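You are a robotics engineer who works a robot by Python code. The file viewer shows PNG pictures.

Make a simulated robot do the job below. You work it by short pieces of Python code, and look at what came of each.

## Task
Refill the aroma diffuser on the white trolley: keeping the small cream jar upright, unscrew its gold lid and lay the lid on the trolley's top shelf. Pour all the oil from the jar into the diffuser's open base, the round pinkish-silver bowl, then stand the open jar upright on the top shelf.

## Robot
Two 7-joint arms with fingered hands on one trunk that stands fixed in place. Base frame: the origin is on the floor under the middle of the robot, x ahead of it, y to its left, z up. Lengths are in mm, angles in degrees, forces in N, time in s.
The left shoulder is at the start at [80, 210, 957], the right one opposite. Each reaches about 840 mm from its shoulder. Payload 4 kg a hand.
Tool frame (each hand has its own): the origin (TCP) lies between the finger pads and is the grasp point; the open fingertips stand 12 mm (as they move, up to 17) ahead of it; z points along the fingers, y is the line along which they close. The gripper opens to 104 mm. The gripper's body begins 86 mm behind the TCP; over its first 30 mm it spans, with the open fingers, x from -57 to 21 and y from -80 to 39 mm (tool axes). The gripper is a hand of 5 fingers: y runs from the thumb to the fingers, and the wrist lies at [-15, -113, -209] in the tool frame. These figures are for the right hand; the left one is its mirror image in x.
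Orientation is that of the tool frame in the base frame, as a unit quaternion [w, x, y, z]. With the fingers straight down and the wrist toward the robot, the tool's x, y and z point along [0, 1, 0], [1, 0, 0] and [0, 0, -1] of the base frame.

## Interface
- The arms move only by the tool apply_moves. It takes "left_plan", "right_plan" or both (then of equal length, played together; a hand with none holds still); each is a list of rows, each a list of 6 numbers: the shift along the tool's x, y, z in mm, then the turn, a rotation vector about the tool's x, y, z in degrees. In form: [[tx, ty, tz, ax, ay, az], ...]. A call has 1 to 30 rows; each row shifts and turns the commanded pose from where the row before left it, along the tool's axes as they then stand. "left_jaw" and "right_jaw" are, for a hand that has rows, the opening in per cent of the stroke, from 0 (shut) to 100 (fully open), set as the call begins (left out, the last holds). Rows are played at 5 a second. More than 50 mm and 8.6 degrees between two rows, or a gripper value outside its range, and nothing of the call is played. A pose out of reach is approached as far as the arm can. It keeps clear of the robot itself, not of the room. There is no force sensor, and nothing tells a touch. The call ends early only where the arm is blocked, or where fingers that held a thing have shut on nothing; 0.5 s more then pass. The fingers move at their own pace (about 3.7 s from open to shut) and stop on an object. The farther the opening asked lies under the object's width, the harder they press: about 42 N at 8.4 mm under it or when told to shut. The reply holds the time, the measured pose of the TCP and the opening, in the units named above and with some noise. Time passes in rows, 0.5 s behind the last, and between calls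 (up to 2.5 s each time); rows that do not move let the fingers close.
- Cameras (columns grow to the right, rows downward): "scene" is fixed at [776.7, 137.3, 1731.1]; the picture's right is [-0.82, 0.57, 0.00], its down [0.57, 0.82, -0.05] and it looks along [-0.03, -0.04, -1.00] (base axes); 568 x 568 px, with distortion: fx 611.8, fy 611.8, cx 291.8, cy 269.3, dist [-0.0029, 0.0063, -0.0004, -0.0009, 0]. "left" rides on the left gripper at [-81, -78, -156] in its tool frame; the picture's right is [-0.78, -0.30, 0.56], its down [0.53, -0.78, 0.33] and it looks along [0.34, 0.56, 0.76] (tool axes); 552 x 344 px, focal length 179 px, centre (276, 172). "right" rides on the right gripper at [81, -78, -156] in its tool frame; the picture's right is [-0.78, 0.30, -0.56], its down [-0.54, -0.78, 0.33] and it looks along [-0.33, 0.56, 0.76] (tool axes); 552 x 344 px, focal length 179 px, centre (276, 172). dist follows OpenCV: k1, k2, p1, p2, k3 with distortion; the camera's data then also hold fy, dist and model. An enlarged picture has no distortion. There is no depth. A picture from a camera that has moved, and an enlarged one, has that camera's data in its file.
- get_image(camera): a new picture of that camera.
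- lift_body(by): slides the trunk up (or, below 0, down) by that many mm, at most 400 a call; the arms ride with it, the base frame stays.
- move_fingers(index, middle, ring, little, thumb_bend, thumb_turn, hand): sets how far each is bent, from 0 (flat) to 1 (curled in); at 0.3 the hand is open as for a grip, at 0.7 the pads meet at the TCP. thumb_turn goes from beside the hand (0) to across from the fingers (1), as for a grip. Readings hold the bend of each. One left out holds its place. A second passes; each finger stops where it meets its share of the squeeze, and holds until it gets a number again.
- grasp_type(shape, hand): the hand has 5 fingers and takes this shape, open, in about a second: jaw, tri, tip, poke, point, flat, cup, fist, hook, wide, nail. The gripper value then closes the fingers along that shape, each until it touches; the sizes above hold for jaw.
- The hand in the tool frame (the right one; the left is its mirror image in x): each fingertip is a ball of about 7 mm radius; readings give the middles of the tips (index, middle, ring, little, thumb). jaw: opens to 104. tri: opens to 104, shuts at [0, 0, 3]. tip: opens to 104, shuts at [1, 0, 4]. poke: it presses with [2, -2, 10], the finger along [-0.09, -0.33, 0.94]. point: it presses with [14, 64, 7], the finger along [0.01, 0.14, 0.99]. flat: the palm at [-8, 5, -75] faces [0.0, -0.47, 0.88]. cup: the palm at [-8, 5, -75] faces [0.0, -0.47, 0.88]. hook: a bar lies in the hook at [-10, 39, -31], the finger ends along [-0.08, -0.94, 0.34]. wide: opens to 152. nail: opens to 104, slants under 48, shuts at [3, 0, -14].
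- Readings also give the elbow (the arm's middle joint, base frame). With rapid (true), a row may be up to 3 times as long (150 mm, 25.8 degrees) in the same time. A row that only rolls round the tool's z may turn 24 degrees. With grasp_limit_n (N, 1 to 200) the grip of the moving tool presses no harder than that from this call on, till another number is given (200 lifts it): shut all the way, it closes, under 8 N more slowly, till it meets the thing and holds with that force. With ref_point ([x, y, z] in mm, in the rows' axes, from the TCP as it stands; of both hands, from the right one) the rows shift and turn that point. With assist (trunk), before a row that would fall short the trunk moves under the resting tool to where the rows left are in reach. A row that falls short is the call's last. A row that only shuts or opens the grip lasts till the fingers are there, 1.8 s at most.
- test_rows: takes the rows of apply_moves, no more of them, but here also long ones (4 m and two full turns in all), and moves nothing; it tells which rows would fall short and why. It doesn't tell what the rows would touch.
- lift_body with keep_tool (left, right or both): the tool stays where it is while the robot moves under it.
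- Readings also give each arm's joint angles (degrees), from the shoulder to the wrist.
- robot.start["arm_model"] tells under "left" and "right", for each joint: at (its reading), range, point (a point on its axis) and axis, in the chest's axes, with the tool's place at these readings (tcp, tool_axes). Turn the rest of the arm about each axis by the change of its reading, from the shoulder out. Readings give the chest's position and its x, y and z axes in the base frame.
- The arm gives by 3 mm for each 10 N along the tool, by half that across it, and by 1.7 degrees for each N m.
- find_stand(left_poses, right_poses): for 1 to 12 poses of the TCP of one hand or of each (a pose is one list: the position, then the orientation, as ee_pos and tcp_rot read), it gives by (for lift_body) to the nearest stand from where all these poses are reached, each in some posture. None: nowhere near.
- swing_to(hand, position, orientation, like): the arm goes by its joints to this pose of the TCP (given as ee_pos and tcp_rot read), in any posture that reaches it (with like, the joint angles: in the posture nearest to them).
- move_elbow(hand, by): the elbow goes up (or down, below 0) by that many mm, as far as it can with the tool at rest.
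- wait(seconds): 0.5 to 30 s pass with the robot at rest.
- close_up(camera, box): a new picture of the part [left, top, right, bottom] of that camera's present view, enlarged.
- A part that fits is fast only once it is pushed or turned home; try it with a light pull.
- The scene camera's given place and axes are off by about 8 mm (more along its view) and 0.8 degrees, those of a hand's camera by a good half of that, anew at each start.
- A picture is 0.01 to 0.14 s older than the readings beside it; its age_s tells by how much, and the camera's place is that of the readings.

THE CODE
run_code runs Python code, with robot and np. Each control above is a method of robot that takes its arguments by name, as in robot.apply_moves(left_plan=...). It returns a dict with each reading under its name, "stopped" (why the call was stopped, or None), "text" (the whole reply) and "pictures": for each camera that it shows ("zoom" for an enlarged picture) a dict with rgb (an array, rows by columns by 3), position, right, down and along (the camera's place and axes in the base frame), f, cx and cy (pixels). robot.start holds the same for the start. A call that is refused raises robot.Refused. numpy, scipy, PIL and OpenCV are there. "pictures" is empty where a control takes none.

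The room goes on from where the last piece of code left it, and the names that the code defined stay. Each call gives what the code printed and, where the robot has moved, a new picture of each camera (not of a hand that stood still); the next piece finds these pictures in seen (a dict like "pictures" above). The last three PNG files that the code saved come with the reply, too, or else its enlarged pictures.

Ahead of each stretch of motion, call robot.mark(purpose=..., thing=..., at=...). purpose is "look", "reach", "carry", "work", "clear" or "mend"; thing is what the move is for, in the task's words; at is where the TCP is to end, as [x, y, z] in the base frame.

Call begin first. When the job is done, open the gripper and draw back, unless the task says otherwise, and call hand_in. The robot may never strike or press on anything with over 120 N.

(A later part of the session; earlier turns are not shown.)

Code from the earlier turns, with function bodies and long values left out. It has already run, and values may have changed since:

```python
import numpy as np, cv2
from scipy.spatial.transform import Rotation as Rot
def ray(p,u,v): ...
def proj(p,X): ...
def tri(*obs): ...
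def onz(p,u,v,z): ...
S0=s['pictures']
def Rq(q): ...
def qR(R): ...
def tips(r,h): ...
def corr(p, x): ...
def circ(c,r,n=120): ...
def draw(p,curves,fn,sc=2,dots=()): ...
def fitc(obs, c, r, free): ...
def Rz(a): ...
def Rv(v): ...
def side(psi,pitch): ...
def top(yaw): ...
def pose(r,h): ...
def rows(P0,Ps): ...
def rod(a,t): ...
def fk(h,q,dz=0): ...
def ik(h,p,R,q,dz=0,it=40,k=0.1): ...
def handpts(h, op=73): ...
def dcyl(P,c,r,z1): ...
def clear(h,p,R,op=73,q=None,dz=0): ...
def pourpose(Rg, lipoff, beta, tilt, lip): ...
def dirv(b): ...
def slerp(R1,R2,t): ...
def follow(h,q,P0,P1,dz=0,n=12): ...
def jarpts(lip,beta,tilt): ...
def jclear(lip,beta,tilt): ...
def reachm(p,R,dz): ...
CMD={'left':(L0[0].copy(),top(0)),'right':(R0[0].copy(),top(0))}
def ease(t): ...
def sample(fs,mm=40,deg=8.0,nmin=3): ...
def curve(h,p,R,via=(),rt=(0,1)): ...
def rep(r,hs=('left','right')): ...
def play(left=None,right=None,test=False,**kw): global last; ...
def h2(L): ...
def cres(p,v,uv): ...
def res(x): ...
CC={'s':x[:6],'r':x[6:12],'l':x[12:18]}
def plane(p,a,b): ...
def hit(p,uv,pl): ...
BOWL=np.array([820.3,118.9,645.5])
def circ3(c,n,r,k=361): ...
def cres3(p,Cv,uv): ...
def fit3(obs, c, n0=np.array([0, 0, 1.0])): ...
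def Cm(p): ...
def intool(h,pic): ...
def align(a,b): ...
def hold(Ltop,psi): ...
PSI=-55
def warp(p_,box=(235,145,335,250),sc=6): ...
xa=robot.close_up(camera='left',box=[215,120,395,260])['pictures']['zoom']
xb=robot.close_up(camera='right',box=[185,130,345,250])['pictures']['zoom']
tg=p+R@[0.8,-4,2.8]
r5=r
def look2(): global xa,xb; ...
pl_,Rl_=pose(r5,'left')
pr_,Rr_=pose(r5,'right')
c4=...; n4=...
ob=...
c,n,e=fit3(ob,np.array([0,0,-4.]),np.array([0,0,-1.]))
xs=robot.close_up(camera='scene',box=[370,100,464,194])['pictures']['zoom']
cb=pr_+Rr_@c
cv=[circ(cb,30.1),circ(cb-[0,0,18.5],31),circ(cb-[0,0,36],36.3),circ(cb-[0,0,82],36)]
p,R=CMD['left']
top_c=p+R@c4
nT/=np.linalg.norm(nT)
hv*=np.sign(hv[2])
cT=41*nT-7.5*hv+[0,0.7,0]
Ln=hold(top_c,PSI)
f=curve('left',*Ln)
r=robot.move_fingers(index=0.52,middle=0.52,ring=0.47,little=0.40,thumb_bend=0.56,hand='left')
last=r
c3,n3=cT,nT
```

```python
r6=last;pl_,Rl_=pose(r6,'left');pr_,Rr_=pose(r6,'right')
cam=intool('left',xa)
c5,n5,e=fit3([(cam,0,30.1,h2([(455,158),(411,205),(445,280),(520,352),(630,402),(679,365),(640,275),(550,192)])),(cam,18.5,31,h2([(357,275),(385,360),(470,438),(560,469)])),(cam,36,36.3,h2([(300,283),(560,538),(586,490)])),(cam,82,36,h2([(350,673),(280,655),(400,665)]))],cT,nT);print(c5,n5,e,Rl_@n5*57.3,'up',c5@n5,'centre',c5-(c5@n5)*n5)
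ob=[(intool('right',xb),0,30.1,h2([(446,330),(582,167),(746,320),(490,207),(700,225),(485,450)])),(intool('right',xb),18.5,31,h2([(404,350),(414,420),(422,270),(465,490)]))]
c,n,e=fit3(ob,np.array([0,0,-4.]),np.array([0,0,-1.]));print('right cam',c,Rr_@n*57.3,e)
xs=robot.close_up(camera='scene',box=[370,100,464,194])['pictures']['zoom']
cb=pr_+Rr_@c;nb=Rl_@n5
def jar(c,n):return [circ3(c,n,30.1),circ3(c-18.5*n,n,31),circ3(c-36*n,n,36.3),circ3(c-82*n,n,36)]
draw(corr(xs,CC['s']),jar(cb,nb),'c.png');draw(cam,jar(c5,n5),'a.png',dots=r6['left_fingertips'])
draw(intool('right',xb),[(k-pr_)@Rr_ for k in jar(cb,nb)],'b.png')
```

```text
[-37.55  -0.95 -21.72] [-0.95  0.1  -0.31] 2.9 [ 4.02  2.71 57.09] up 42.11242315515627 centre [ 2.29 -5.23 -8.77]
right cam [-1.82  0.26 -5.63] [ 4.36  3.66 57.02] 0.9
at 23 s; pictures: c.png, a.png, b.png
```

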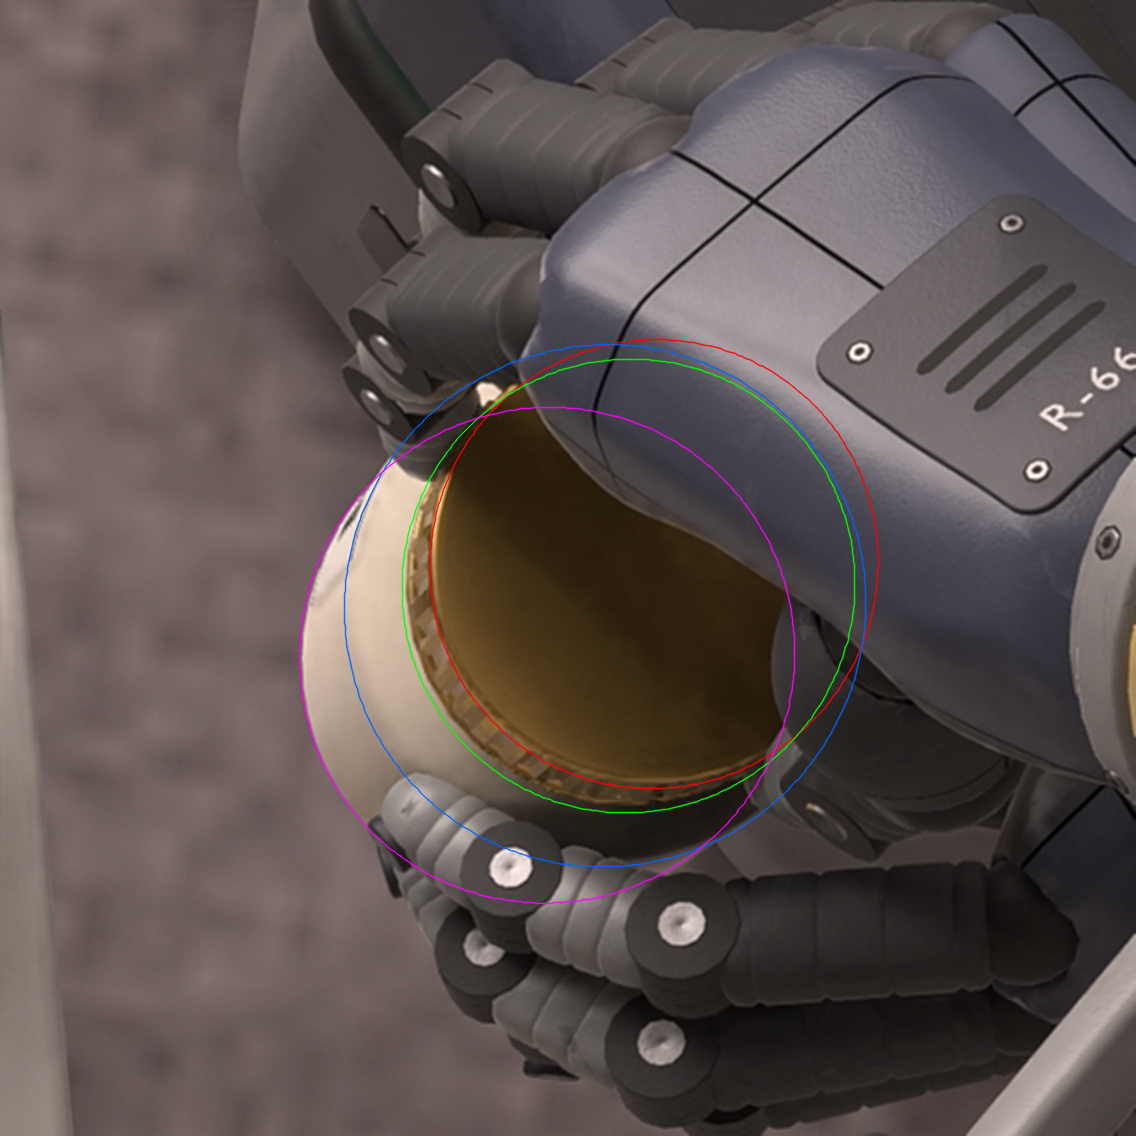

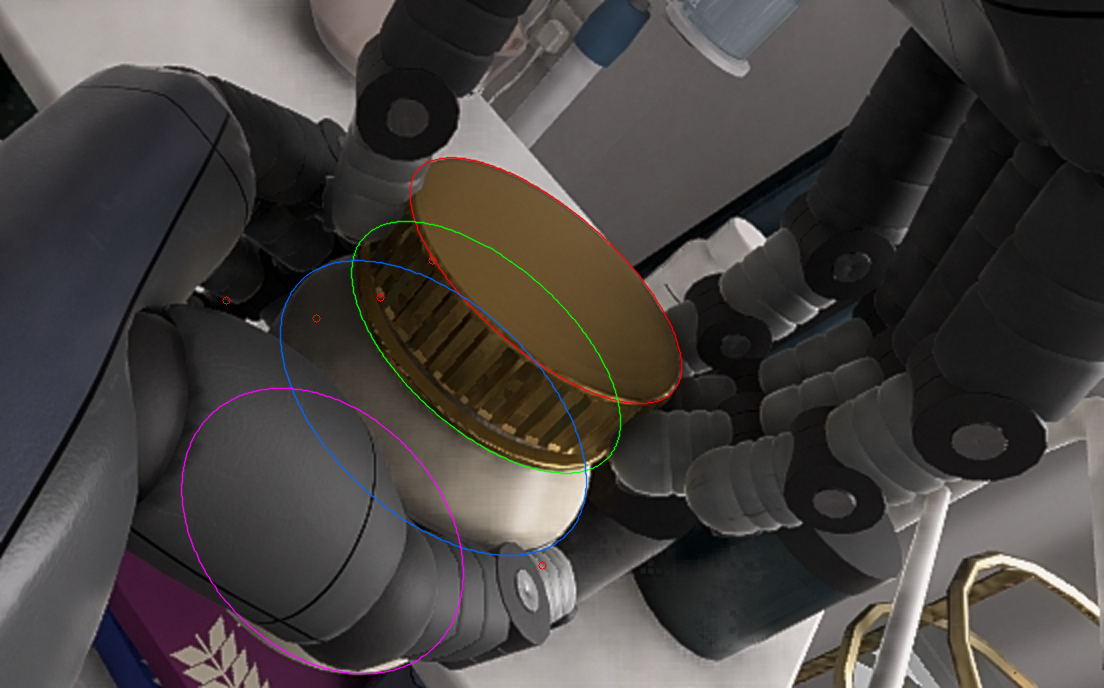

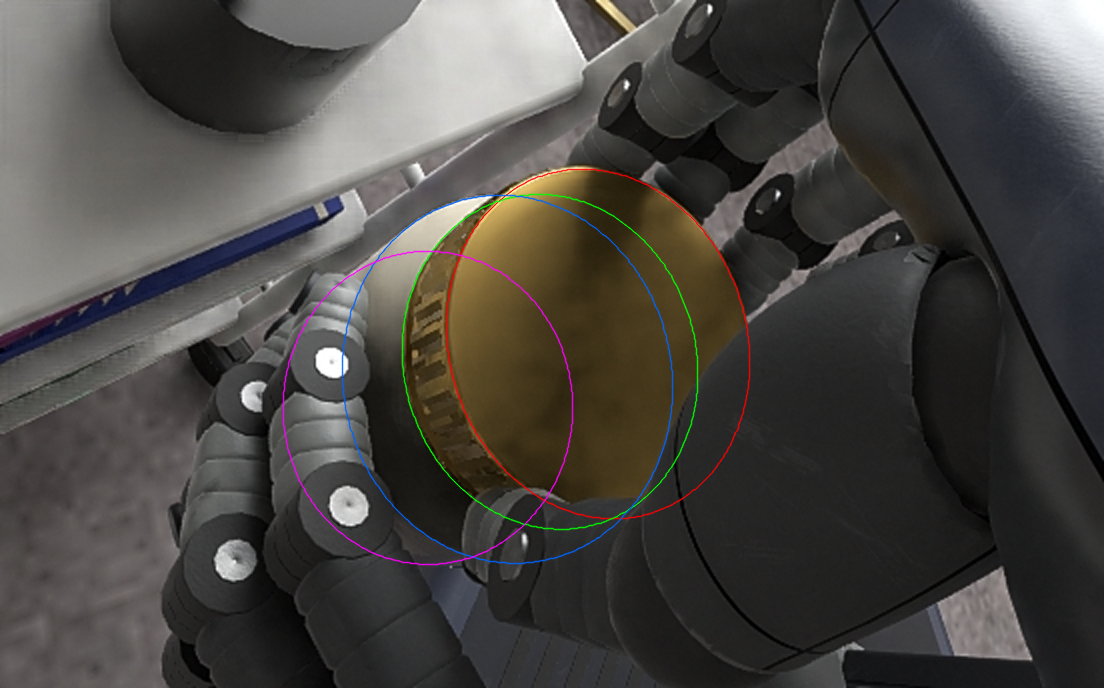

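```python
p,R=CMD['left'];nb=np.array([4.0,3.0,57.1]);nb/=np.linalg.norm(nb)
piv=c5-8*n5;Rn=align(nb,np.array([0,0,1.]))@R;pn=p+R@piv-Rn@piv+1.5*R[:,1]
f=curve('left',pn,Rn)
cR=np.array([-1.8,0.3,0]);AX=CMD['right'][0]+CMD['right'][1]@cR
def turn(y,lift=0):return (AX+[0,0,lift]-top(y)@cR,top(y))
ys=[-85,-85,-83,-79,-73,-66,-58,-50,-42,-35]
PR=[turn(y,(y+85)/120) for y in ys];PL=[f(.5)]+[f(1)]*(len(ys)-1)
robot.mark(purpose='work',thing='gold lid',at=PR[-1][0].tolist())
r=play(left=PL,right=PR);print(r['left_fingertips'],r['right_fingertips'])
def look3():
    global xa,xb,xs
    xa=robot.close_up(camera='left',box=[215,120,395,260])['pictures']['zoom']
    xb=robot.close_up(camera='right',box=[185,150,345,270])['pictures']['zoom']
    xs=robot.close_up(camera='scene',box=[370,100,464,194])['pictures']['zoom']
    p,R=pose(last,'left')
    draw(intool('left',xa),jar(c5,n5),'a.png');draw(intool('right',xb),jar(np.array([-1.8,.3,-4.7]),np.array([0,0,-1.])),'b.png');draw(corr(xs,CC['s']),jar(p+R@c5,R@n5),'c.png',sc=1)
look3()
```

```text
t 25.7 stopped None
left [456.   65.9 687.6] err [-0.64 -6.1  -3.13] [ 0.3   0.68 -0.1 ] open 46.5 [0.55, 0.55, 0.47, 0.4, 0.5, 0.98] q [25.0, -25.6, -27.2, 116.0, 37.7, -21.5, 23.4]
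right [452.8  83.4 734.7] err [-0.86  4.24  4.08] [0.51 0.01 0.18] open 42.3 [0.57, 0.56, 0.56, 0.55, 0.53, 0.99] q [-89.2, 73.6, 72.0, 79.2, -97.5, -79.2, 49.4]
[[-6.2, 28.0, 2.9], [10.7, 27.0, 5.3], [27.9, 36.7, 0.4], [41.5, 47.1, -14.4], [-3.7, -34.3, 2.8]] [[5.6, 25.7, 3.0], [-10.4, 26.6, 2.4], [-27.0, 26.0, -0.3], [-42.3, 28.6, -11.7], [2.9, -27.0, 1.3]]
at 26 s; pictures: scene, right, left, a.png, b.png, c.png
```

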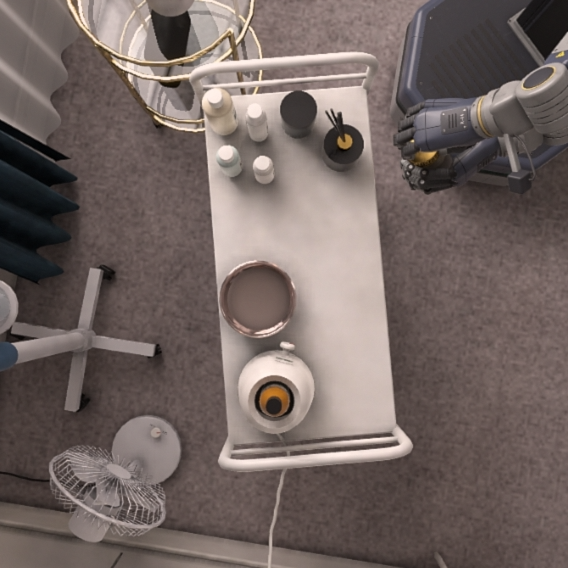

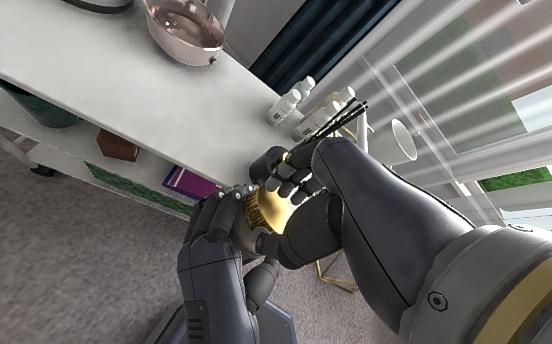

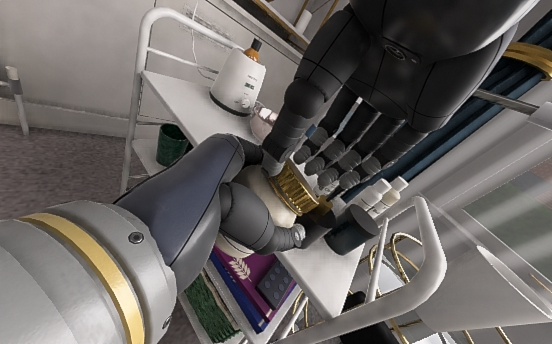

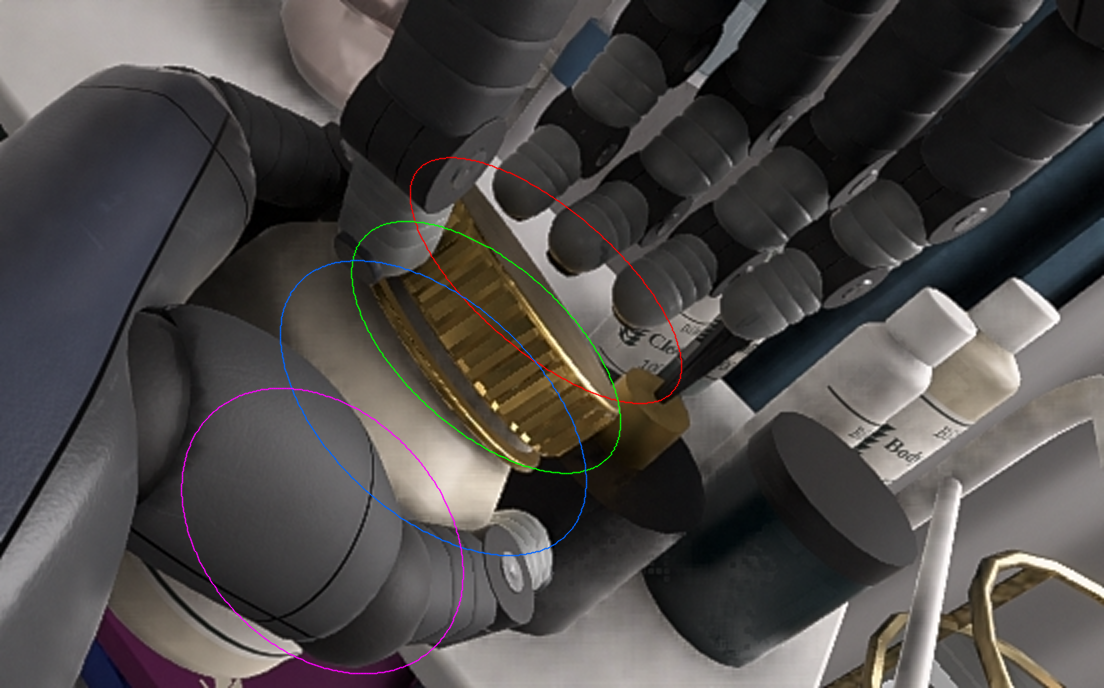

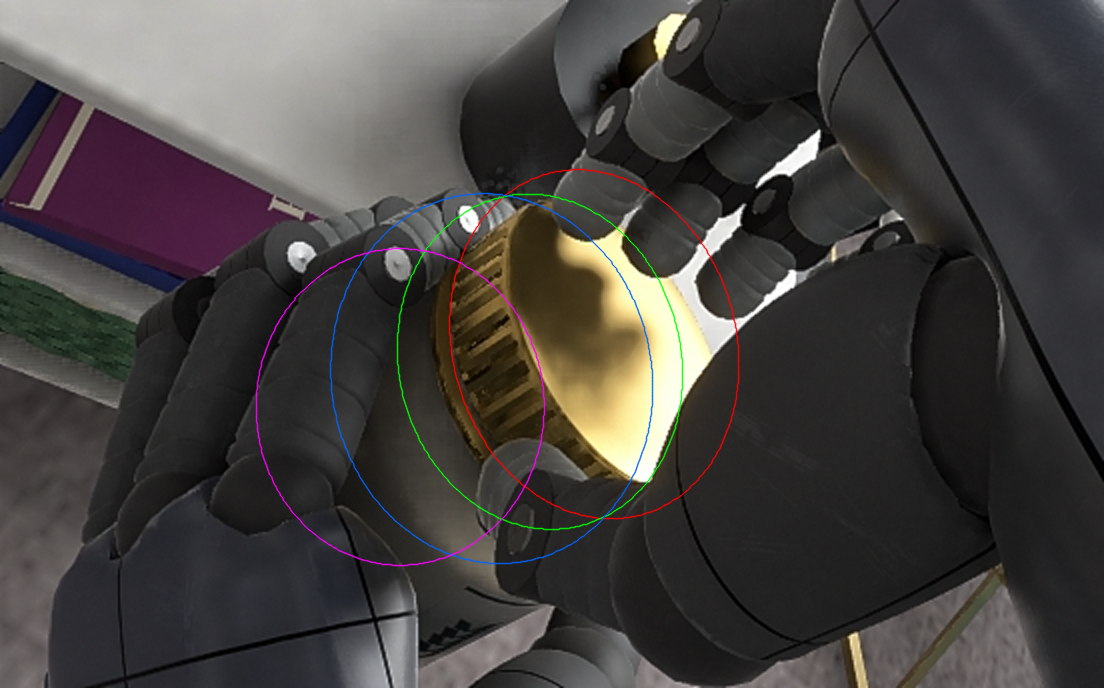

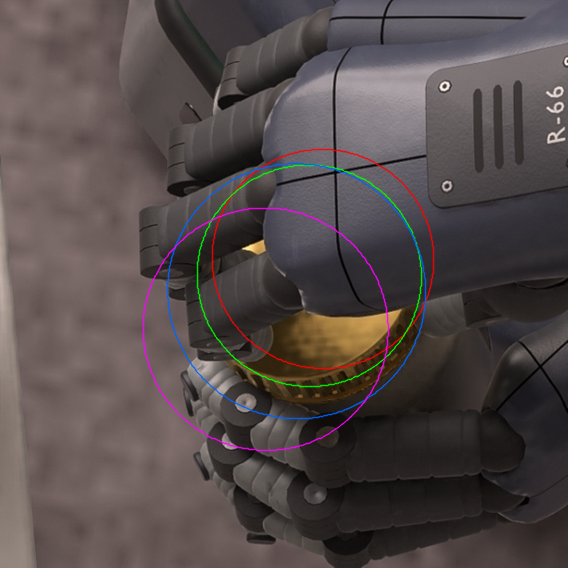

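```python
r7=last;pl_,Rl_=pose(r7,'left');pr_,Rr_=pose(r7,'right')
wa=robot.close_up(camera='left',box=[205,140,345,270])['pictures']['zoom']
wb=robot.close_up(camera='right',box=[170,170,320,320])['pictures']['zoom']
def tobase(cam,p,R):
    q=dict(cam);q['position']=p+R@cam['position']
    for k in('right','down','along'):q[k]=R@cam[k]
    return q
ca,cb_=tobase(intool('left',xa),pl_,Rl_),tobase(intool('right',xb),pr_+[-1,0,-2],Rr_)
ob=[(ca,0,30.1,h2([(466,195),(500,275),(560,355),(615,410),(560,305)])),(ca,19,31,h2([(372,290),(410,365),(470,437),(528,470)])),(ca,36,36.3,h2([(290,223),(470,528)])),(ca,82,36,h2([(240,677),(170,660),(120,620)])),
(cb_,0,30.1,h2([(508,260),(548,203),(530,360),(590,445),(645,481),(680,300),(710,355)])),(cb_,19,31,h2([(432,320),(445,400),(470,450)]))]
c,n,e=fit3(ob,pl_+Rl_@[-28,0,-20],Rl_@[-1,0,0.05]);print(c,n,np.degrees(np.arccos(n[2])),e)
c6,n6=Rl_.T@(c-pl_),Rl_.T@n;print('left tool',c6,n6,c6-(c6@n6)*n6,c6@n6,'right tool',Rr_.T@(c-pr_),Rr_.T@n)
draw(intool('left',wa),jar(c6,n6),'a.png',sc=3,dots=r7['left_fingertips']);draw(tobase(intool('right',wb),pr_+[-1,0,-2],Rr_),jar(c,n),'b.png',sc=3,dots=tips(r7,'left'))
for h in('left','right'):
    for t in tips(r7,h):
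        d=t-c;print(h,'depth',round(-d@n,1),'radius',round(np.linalg.norm(d-(d@n)*n),1))
```

```text
[450.12  68.73 722.4 ] [ 0.26 -0.4   0.88] 27.917960816516707 6.4
left tool [-31.25   0.3  -16.64] [-0.99  0.07  0.16] [ -3.53  -1.76 -21.19] 28.128285423679937 right tool [-13.66   6.24  12.17] [-0.17  0.43 -0.89]
left depth 19.5 radius 37.4
left depth 35.8 radius 40.9
left depth 52.9 radius 48.2
left depth 67.9 radius 53.7
left depth 26.5 radius 40.4
right depth -13.2 radius 25.7
right depth -16.9 radius 15.4
right depth -21.9 radius 15.7
right depth -35.7 radius 24.8
right depth 7.5 radius 38.0
at 26 s; pictures: a.png, b.png
```

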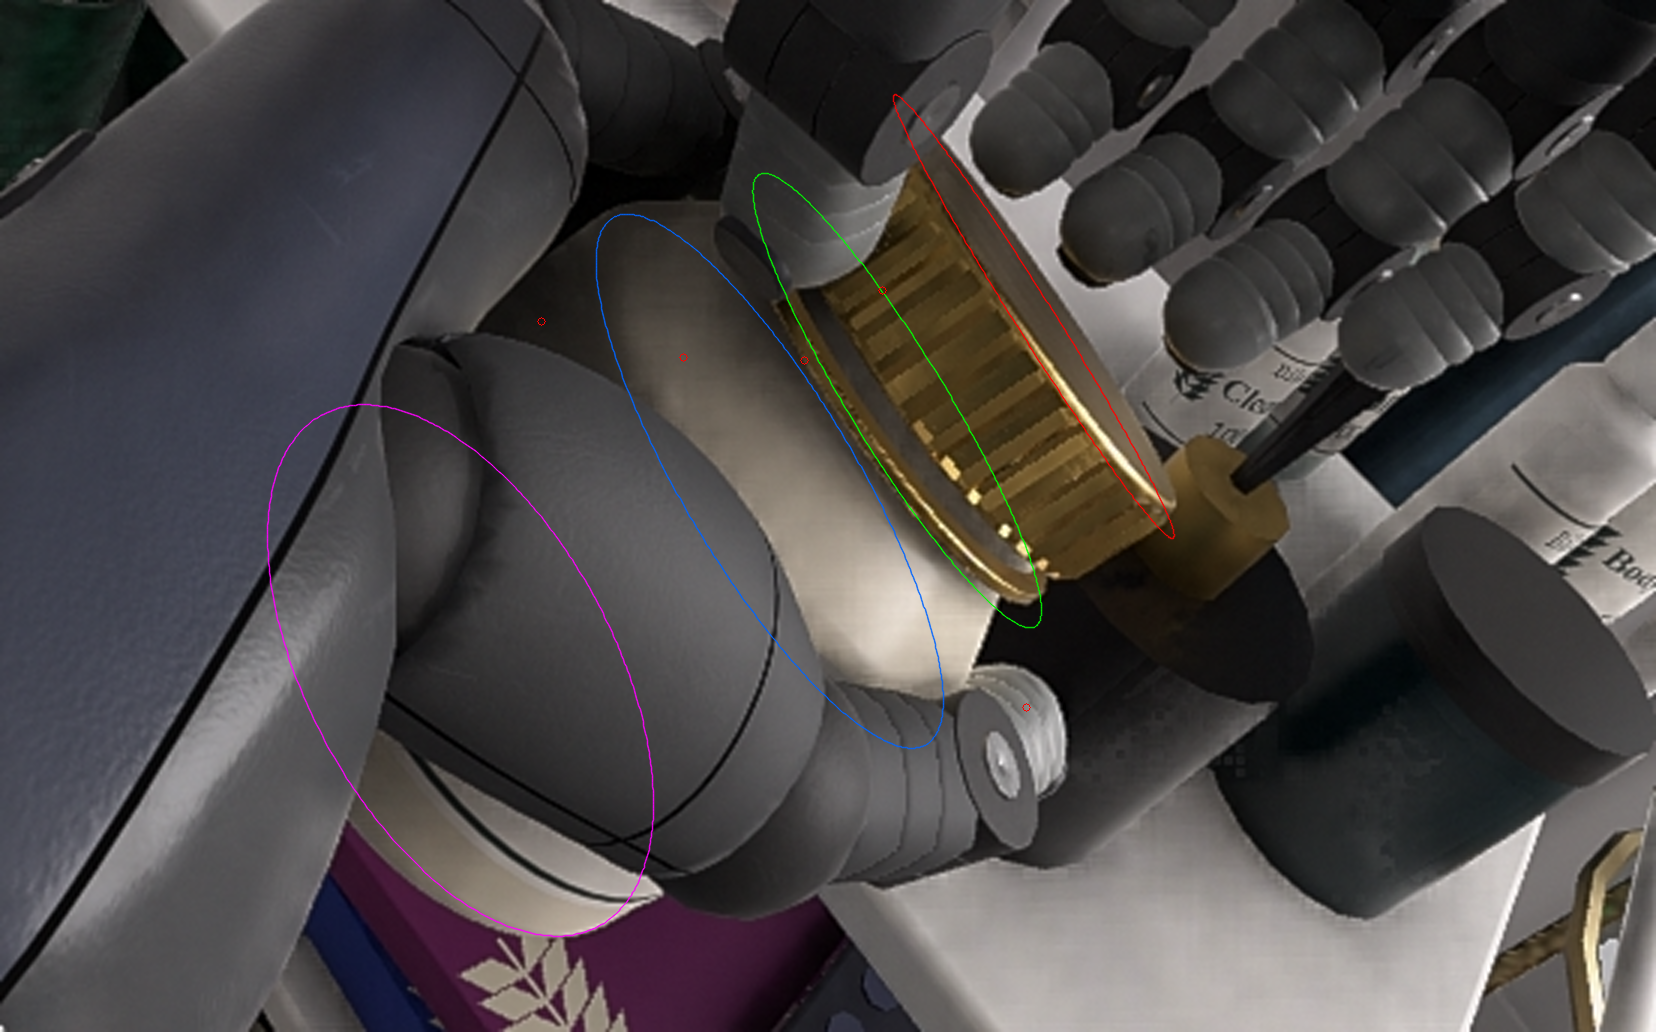

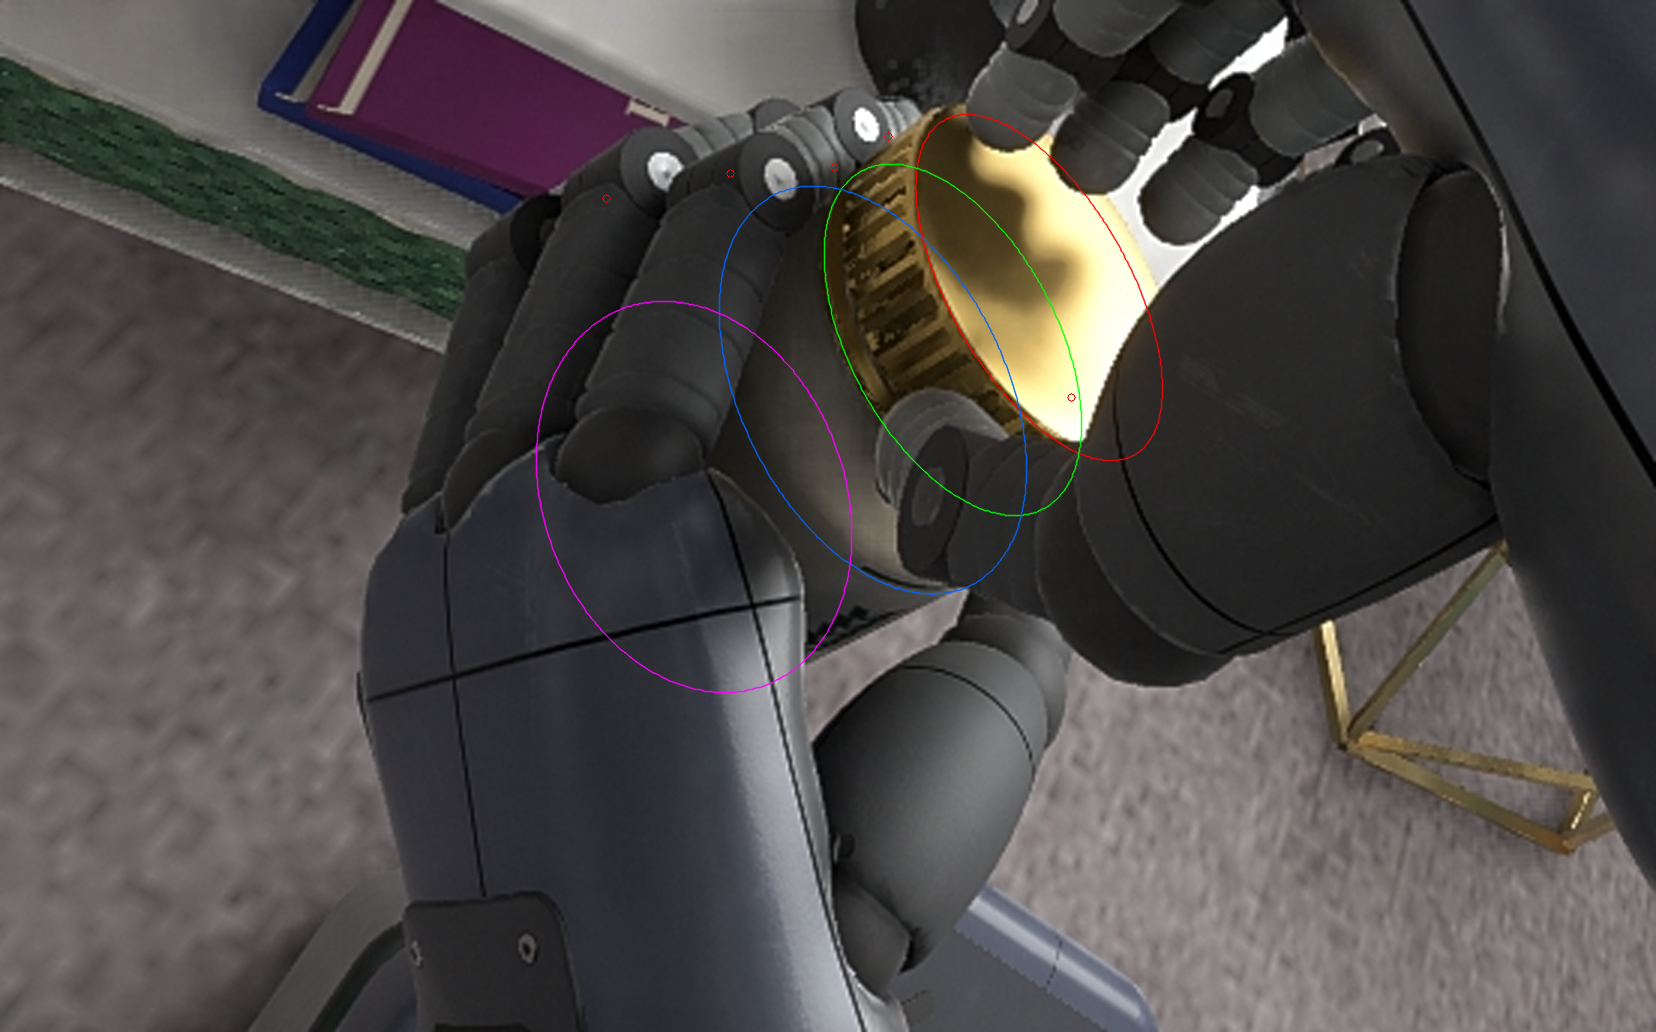

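```python
print(r7['text'])
va=robot.close_up(camera='left',box=[240,140,332,225])['pictures']['zoom']
vb=robot.close_up(camera='right',box=[215,180,307,272])['pictures']['zoom']
vs=robot.close_up(camera='scene',box=[388,40,568,220])['pictures']['zoom']
draw(va,[],'a.png');draw(vb,[],'b.png');draw(corr(vs,CC['s']),[],'c.png',dots=[pl_+Rl_@[-81,-78,-156],pr_+Rr_@[81,-78,-156]])
print('left cam in right tool',Rr_.T@(pl_+Rl_@[-81,-78,-156]-pr_))
print(fk('left',r7['left_joint angles'])[2],fk('right',r7['right_joint angles'])[2])
```

```text
t: 25.7
left_ee_pos: [456.0, 65.9, 687.6]
left_tcp_rot: [0.534, 0.402, 0.706, -0.233]
left_opening: 46.5
left_shape: fingers
left_bend: [0.55, 0.55, 0.47, 0.4, 0.5, 0.98]
left_fingertips: [[-6.2, 28.0, 2.9], [10.7, 27.0, 5.3], [27.9, 36.7, 0.4], [41.5, 47.1, -14.4], [-3.7, -34.3, 2.8]]
left_joint angles: [25.0, -25.6, -27.2, 116.0, 37.7, -21.5, 23.4]
left_elbow: [-55.3, 157.7, 695.0]
right_ee_pos: [452.8, 83.4, 734.7]
right_tcp_rot: [-0.004, 0.886, 0.463, 0.002]
right_opening: 42.3
right_shape: jaw
right_bend: [0.57, 0.56, 0.56, 0.55, 0.53, 0.99]
right_fingertips: [[5.6, 25.7, 3.0], [-10.4, 26.6, 2.4], [-27.0, 26.0, -0.3], [-42.3, 28.6, -11.7], [2.9, -27.0, 1.3]]
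right_joint angles: [-89.2, 73.6, 72.0, 79.2, -97.5, -79.2, 49.4]
right_elbow: [65.4, 74.6, 867.8]
left joints allow a turn about the tool's z of: [10.0, 0.0]
right joints allow a turn about the tool's z of: [80.0, -230.0]
trunk travel left (down, up): [-332.0, 508.0]
chest position: [0.6, -0.4, 958.7]
chest axes: [[1.0, 0.0, -0.0013], [0.0, 1.0, -0.001], [0.0013, 0.001, 1.0]]
left cam in right tool [ -54.41 -133.16  -71.1 ]
[[  79.31  210.22 1026.04]
 [  79.33  210.22  956.04]
 [  44.12  193.72  874.9 ]
 [ -56.55  156.78  693.21]
 [  38.28  161.96  717.62]
 [ 242.08  164.62  727.82]
 [ 308.14  146.06  714.31]] [[  79.47 -209.78 1026.05]
 [  79.46 -209.77  956.04]
 [  80.68 -123.5   930.55]
 [  64.44   76.54  865.34]
 [ 157.74   82.22  894.85]
 [ 349.05  133.81  943.51]
 [ 383.68  110.24  887.42]]
at 26 s; pictures: a.png, b.png, c.png
```

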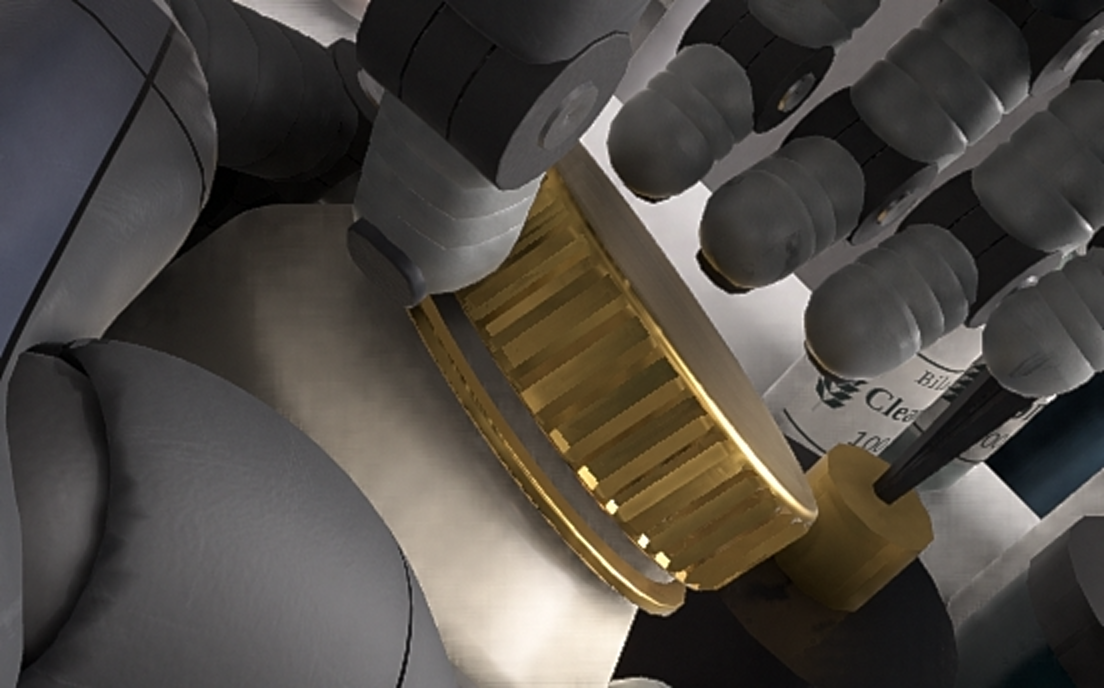

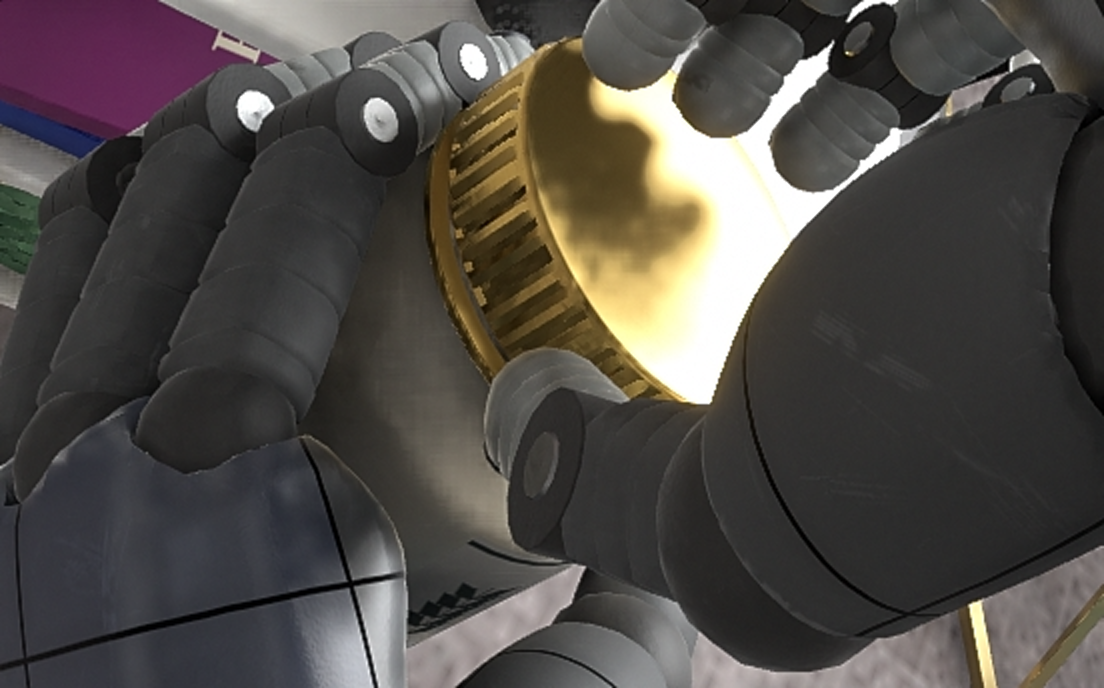

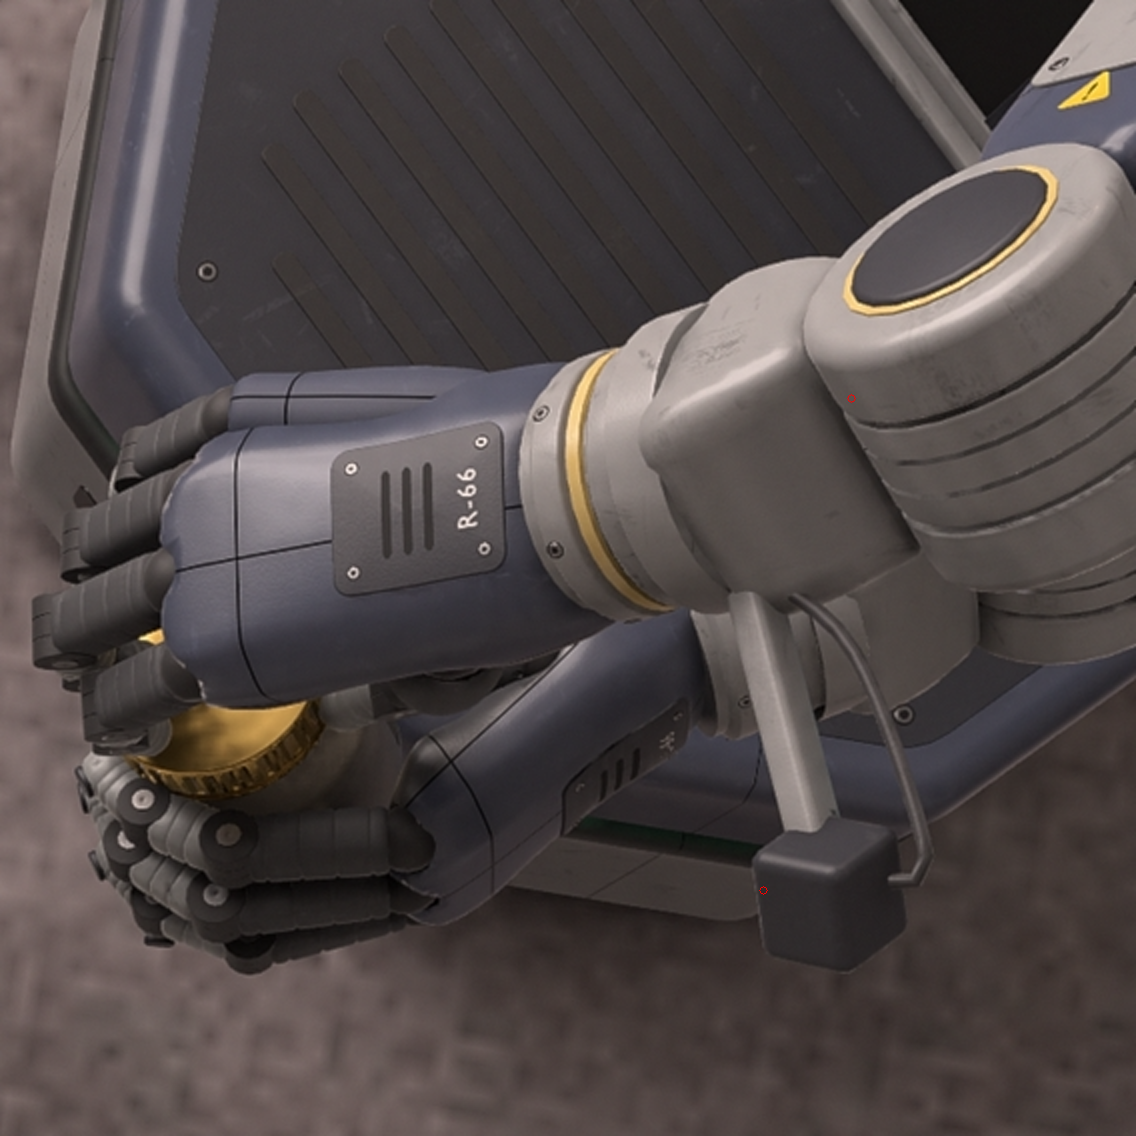

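```python
robot.mark(purpose='mend',thing='small cream jar',at=CMD['left'][0].tolist())
r=robot.move_fingers(ring=0.57,little=0.54,hand='left');last=r;rep(r);print(r['left_fingertips'],r['right_fingertips'],r['chest position'])
c5,n5=c6,n6;look3()
```

```text
t 27.0 stopped None
left [456.   67.6 688.8] err [-0.64 -4.4  -1.93] [-0.    0.49 -0.26] open 45.8 [0.54, 0.55, 0.55, 0.44, 0.5, 0.98] q [24.6, -25.4, -26.4, 116.1, 38.6, -21.9, 23.2]
right [453.4  81.9 733.6] err [-0.26  2.74  2.98] [ 0.11 -0.2   0.28] open 44.9 [0.53, 0.53, 0.54, 0.53, 0.52, 1.0] q [-89.3, 73.3, 72.1, 79.5, -97.4, -78.9, 49.1]
[[-6.2, 28.0, 2.9], [12.4, 26.7, 4.6], [27.9, 27.1, -0.7], [44.7, 43.9, -12.4], [-4.2, -32.1, 3.0]] [[6.3, 29.4, 4.2], [-11.6, 29.5, 3.3], [-26.5, 29.4, -0.1], [-42.3, 30.7, -11.4], [-1.4, -32.3, 4.0]] [0.7, -0.3, 958.7]
at 27 s; pictures: scene, a.png, b.png, c.png
```

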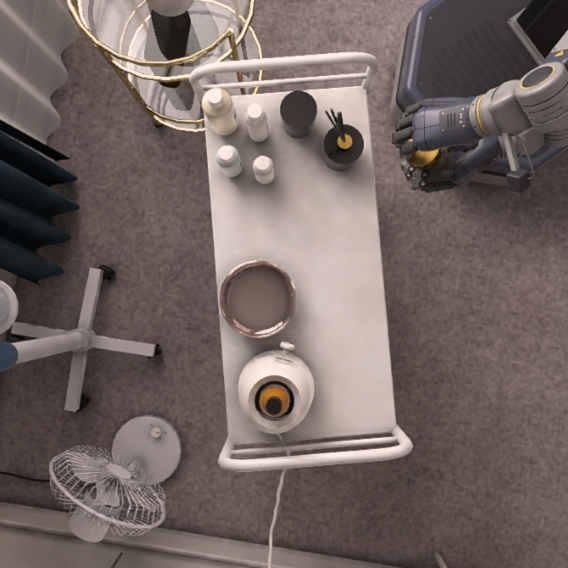

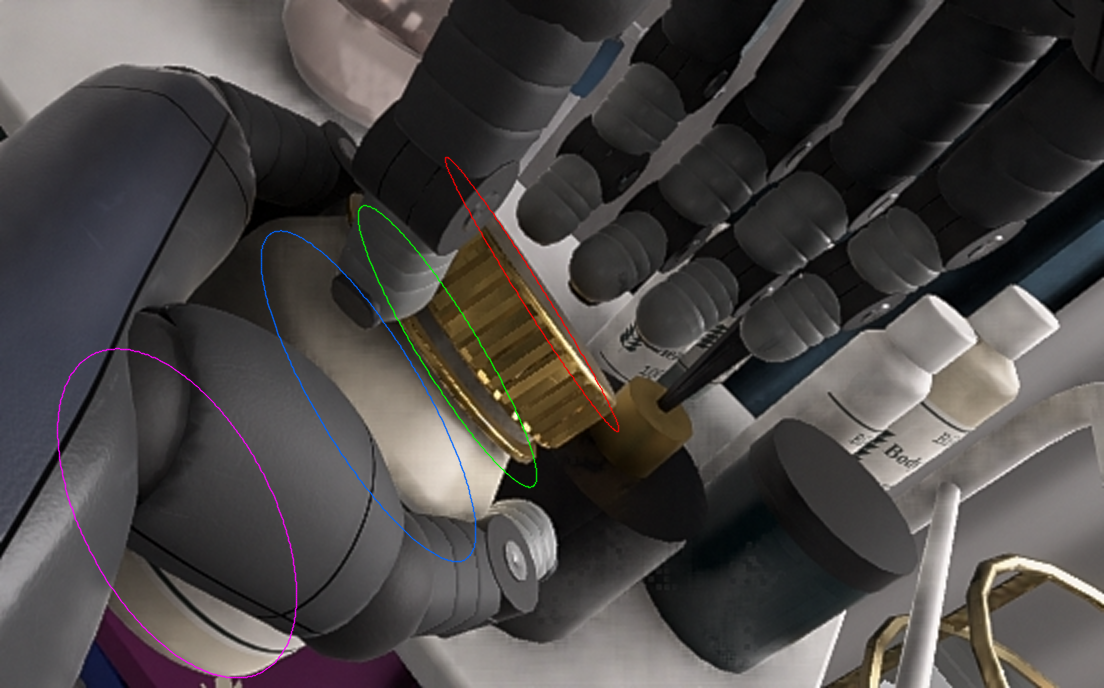

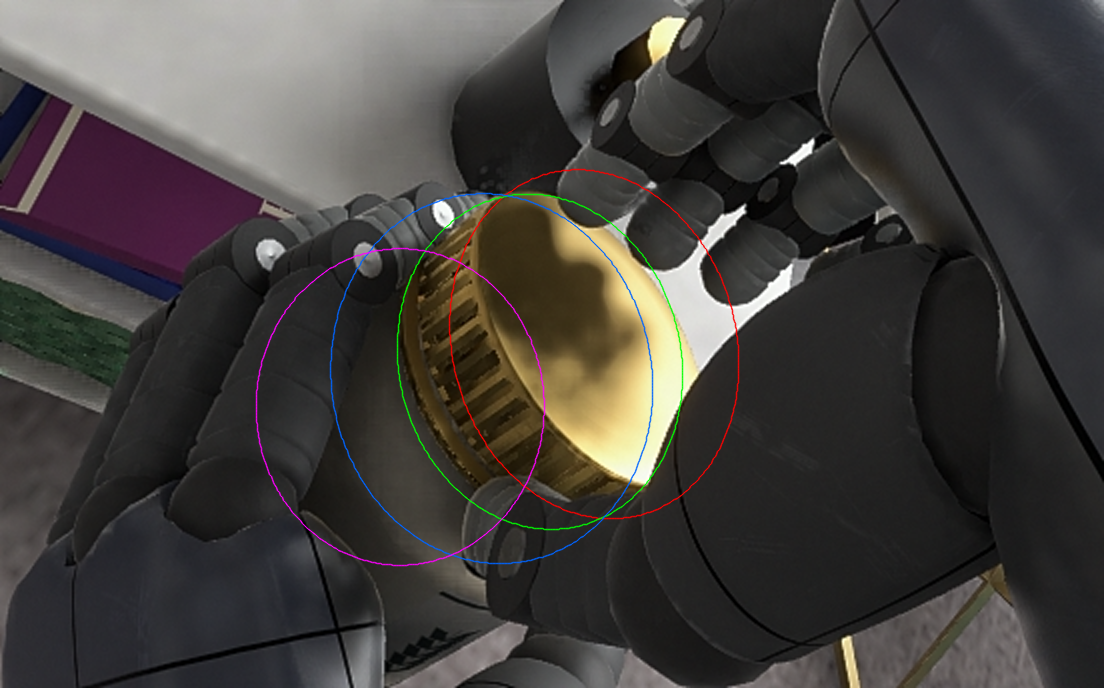

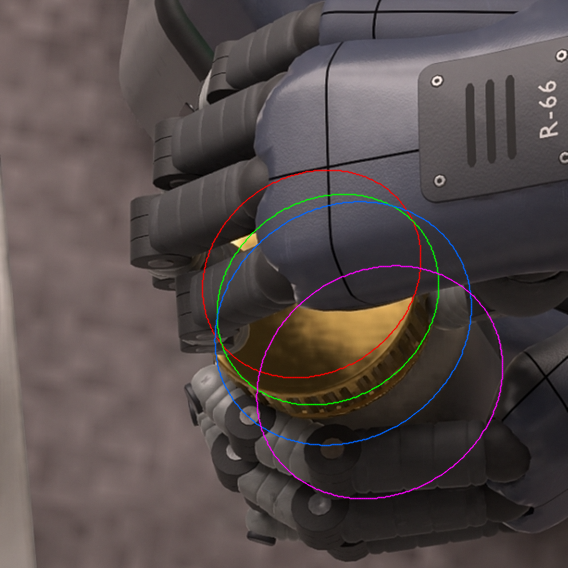

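```python
r8=last;pl_,Rl_=pose(r8,'left');pr_,Rr_=pose(r8,'right')
ca,cb_=tobase(intool('left',xa),pl_,Rl_),tobase(intool('right',xb),pr_+[-1,0,-2],Rr_)
ob=[(ca,0,30.1,h2([(485,235),(545,320),(612,402),(545,292)])),(ca,19,31,h2([(352,200),(400,330),(460,405),(526,462)])),(ca,35,36.3,h2([(285,216),(465,518)])),(ca,82,36,h2([(240,677),(170,660),(120,620)])),
(cb_,0,30.1,h2([(476,260),(530,194),(505,365),(570,450),(640,486),(665,305),(695,365)])),(cb_,19,31,h2([(402,320),(420,410),(465,478)]))]
c,n,e=fit3(ob,pl_+Rl_@c6,Rl_@n6);print(c,n,np.degrees(np.arccos(n[2])),e)
c6,n6=Rl_.T@(c-pl_),Rl_.T@n;print('left tool',c6,n6,c6-(c6@n6)*n6,c6@n6)
cT,nT=c6,n6;PSI=-50;Y0=-65
LQ=np.array([520,115,745.]);Lh=hold(LQ,PSI)
fl=curve('left',*Lh);p,R=CMD['right']
PL,PR=sample([lambda t:fl(max(0,(t-.15)/.85)),curve('right',LQ+[0,0,28],top(Y0),via=[p+[0,0,45]],rt=(.2,1))],mm=16,deg=5)
print([round(b[0][2]-(a[0]+a[1]@cT)[2]) for a,b in zip(PL,PR)],[min(clear('left',*p).values()) for p in PL],[min(clear('right',*p).values()) for p in PR])
play(left=PL,right=PR,test=True)
ex=[(LQ-[0,0,4],top(y)) for y in np.linspace(Y0,130,14)]
play(left=PL+[PL[-1]]*14,right=PR+ex,test=True);print([min(clear('right',*p).values()) for p in ex])
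for PITx,dep in((4,22),):
 for dz in(0,-100):
  for tl in(50,80,100,120,135):
    best=[]
    for beta in range(-110,0,5):
      for phi in range(-90,0,5):
        psi=beta-phi
        if not -100<psi<0:continue
        lip=BOWL-20*dirv(beta)+[-8,-4,np.interp(tl,[20,60,90,140],[100,58,35,30])]
        p,R=pourpose(side(psi,PITx),28*dirv(beta)+[0,0,38]-dep*dirv(psi),beta,tl,lip)
        rm=reachm(p,R,dz)
        if rm<0:continue
        c=clear('left',p,R);c.update(jclear(lip,beta,tl));c['reach']=int(rm);best.append((min(c.values()),beta,phi,psi,c))
    best.sort(key=lambda t:-t[0]);print(PITx,dz,tl,best[0])
```

```text
[452.11  73.87 724.05] [ 0.3  -0.37  0.88] 28.63847358562753 6.0
left tool [-30.91   3.9  -18.08] [-0.98  0.12  0.18] [ -4.13   0.49 -23.03] 27.41007054641316
[10, 17, 22, 26, 29, 31, 31, 31, 29, 28] [80, 80, 80, 74, 69, 66, 64, 64, 64, 65] [59, 58, 59, 59, 59, 58, 59, 60, 61, 63]
10 ['every row is in reach']
24 ['every row is in reach']
[63, 53, 49, 51, 57, 65, 65, 57, 53, 50, 46, 48, 55, 52]
4 0 50 (20, -15, -5, -10, {'shelf': 84, 'bowl': 37, 'warm': 72, 'reed': 21, 'bott': 130, 'jb': 20, 'jw': 88, 'reach': 37})
4 0 80 (23, -55, -15, -40, {'shelf': 78, 'bowl': 23, 'warm': 27, 'reed': 86, 'bott': 147, 'jb': 27, 'jw': 47, 'reach': 28})
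4 0 100 (16, -65, -40, -25, {'shelf': 71, 'bowl': 16, 'warm': 17, 'reed': 40, 'bott': 59, 'jb': 31, 'jw': 30, 'reach': 26})
4 0 120 (24, -75, -60, -15, {'shelf': 53, 'bowl': 26, 'warm': 40, 'reed': 58, 'bott': 55, 'jb': 34, 'jw': 24, 'reach': 25})
4 0 135 (28, -85, -60, -25, {'shelf': 37, 'bowl': 36, 'warm': 47, 'reed': 82, 'bott': 84, 'jb': 33, 'jw': 28, 'reach': 30})
4 -100 50 (20, -15, -5, -10, {'shelf': 84, 'bowl': 37, 'warm': 72, 'reed': 21, 'bott': 130, 'jb': 20, 'jw': 88, 'reach': 48})
4 -100 80 (27, -55, -10, -45, {'shelf': 81, 'bowl': 27, 'warm': 27, 'reed': 104, 'bott': 159, 'jb': 27, 'jw': 47, 'reach': 28})
4 -100 100 (20, -60, -30, -30, {'shelf': 74, 'bowl': 20, 'warm': 21, 'reed': 41, 'bott': 78, 'jb': 31, 'jw': 39, 'reach': 26})
4 -100 120 (27, -70, -50, -20, {'shelf': 76, 'bowl': 27, 'warm': 33, 'reed': 34, 'bott': 34, 'jb': 34, 'jw': 29, 'reach': 47})
4 -100 135 (33, -75, -60, -15, {'shelf': 37, 'bowl': 36, 'warm': 56, 'reed': 53, 'bott': 59, 'jb': 33, 'jw': 33, 'reach': 55})
at 27 s; pictures: scene
```

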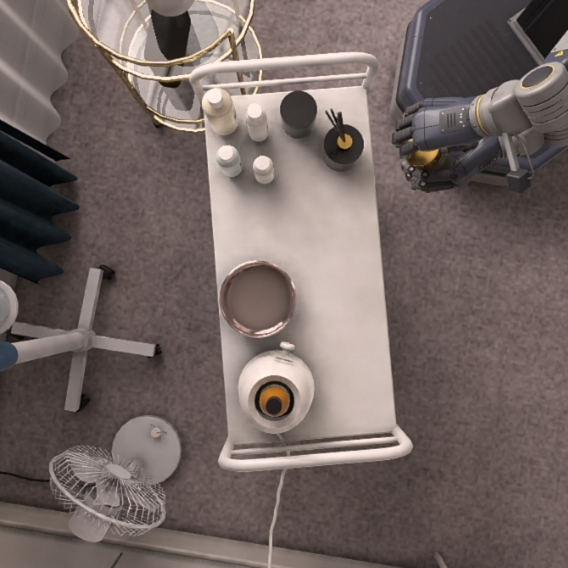

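```python
robot.mark(purpose='mend',thing='small cream jar',at=Lh[0].tolist())
r=play(left=PL,right=PR,right_jaw=78);r9=r;print(r['left_fingertips'],r['right_fingertips'],r['chest position'],r['left_elbow'],r['right_elbow'])
def look3():
    global xa,xb,xs
    p,R=pose(last,'left');pr,Rr=pose(last,'right');u,v=proj(corr(S0['scene'],CC['s']),p)[0].round().astype(int).tolist()
    xa=robot.close_up(camera='left',box=[205,120,395,270])['pictures']['zoom']
    xb=robot.close_up(camera='right',box=[175,150,345,280])['pictures']['zoom']
    xs=robot.close_up(camera='scene',box=[u-47,v-47,u+47,v+47])['pictures']['zoom']
    draw(intool('left',xa),jar(cT,nT),'a.png');draw(tobase(intool('right',xb),pr,Rr),jar(p+R@cT,R@nT),'b.png');draw(corr(xs,CC['s']),jar(p+R@cT,R@nT),'c.png',sc=1)
look3()
```

```text
t 29.6 stopped None
left [535.5  97.1 719.6] err [ 0.29 -0.11  1.98] [-0.14  0.29 -0.2 ] open 44.4 [0.54, 0.55, 0.56, 0.46, 0.51, 0.98] q [32.9, -9.3, -34.3, 92.1, 145.2, -20.9, -59.2]
right [519.9 114.6 774.6] err [-0.1 -0.4  1.6] [-0.22 -0.05  0.29] open 82.6 [0.39, 0.39, 0.39, 0.39, 0.38, 0.99] q [-63.2, 86.5, 67.3, 32.6, -106.5, -101.8, 90.7]
[[-6.2, 28.0, 2.9], [11.2, 26.2, 4.2], [27.1, 26.2, -0.5], [46.8, 42.6, -12.8], [-3.9, -31.3, 1.8]] [[6.4, 47.1, 5.0], [-11.2, 47.4, 4.2], [-27.8, 48.1, 0.5], [-43.3, 49.0, -14.3], [0.2, -48.8, 2.8]] [1.8, 0.9, 956.1] [20.8, 187.1, 663.3] [199.7, 64.0, 933.2]
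at 30 s; pictures: scene, right, left, a.png, b.png, c.png
```

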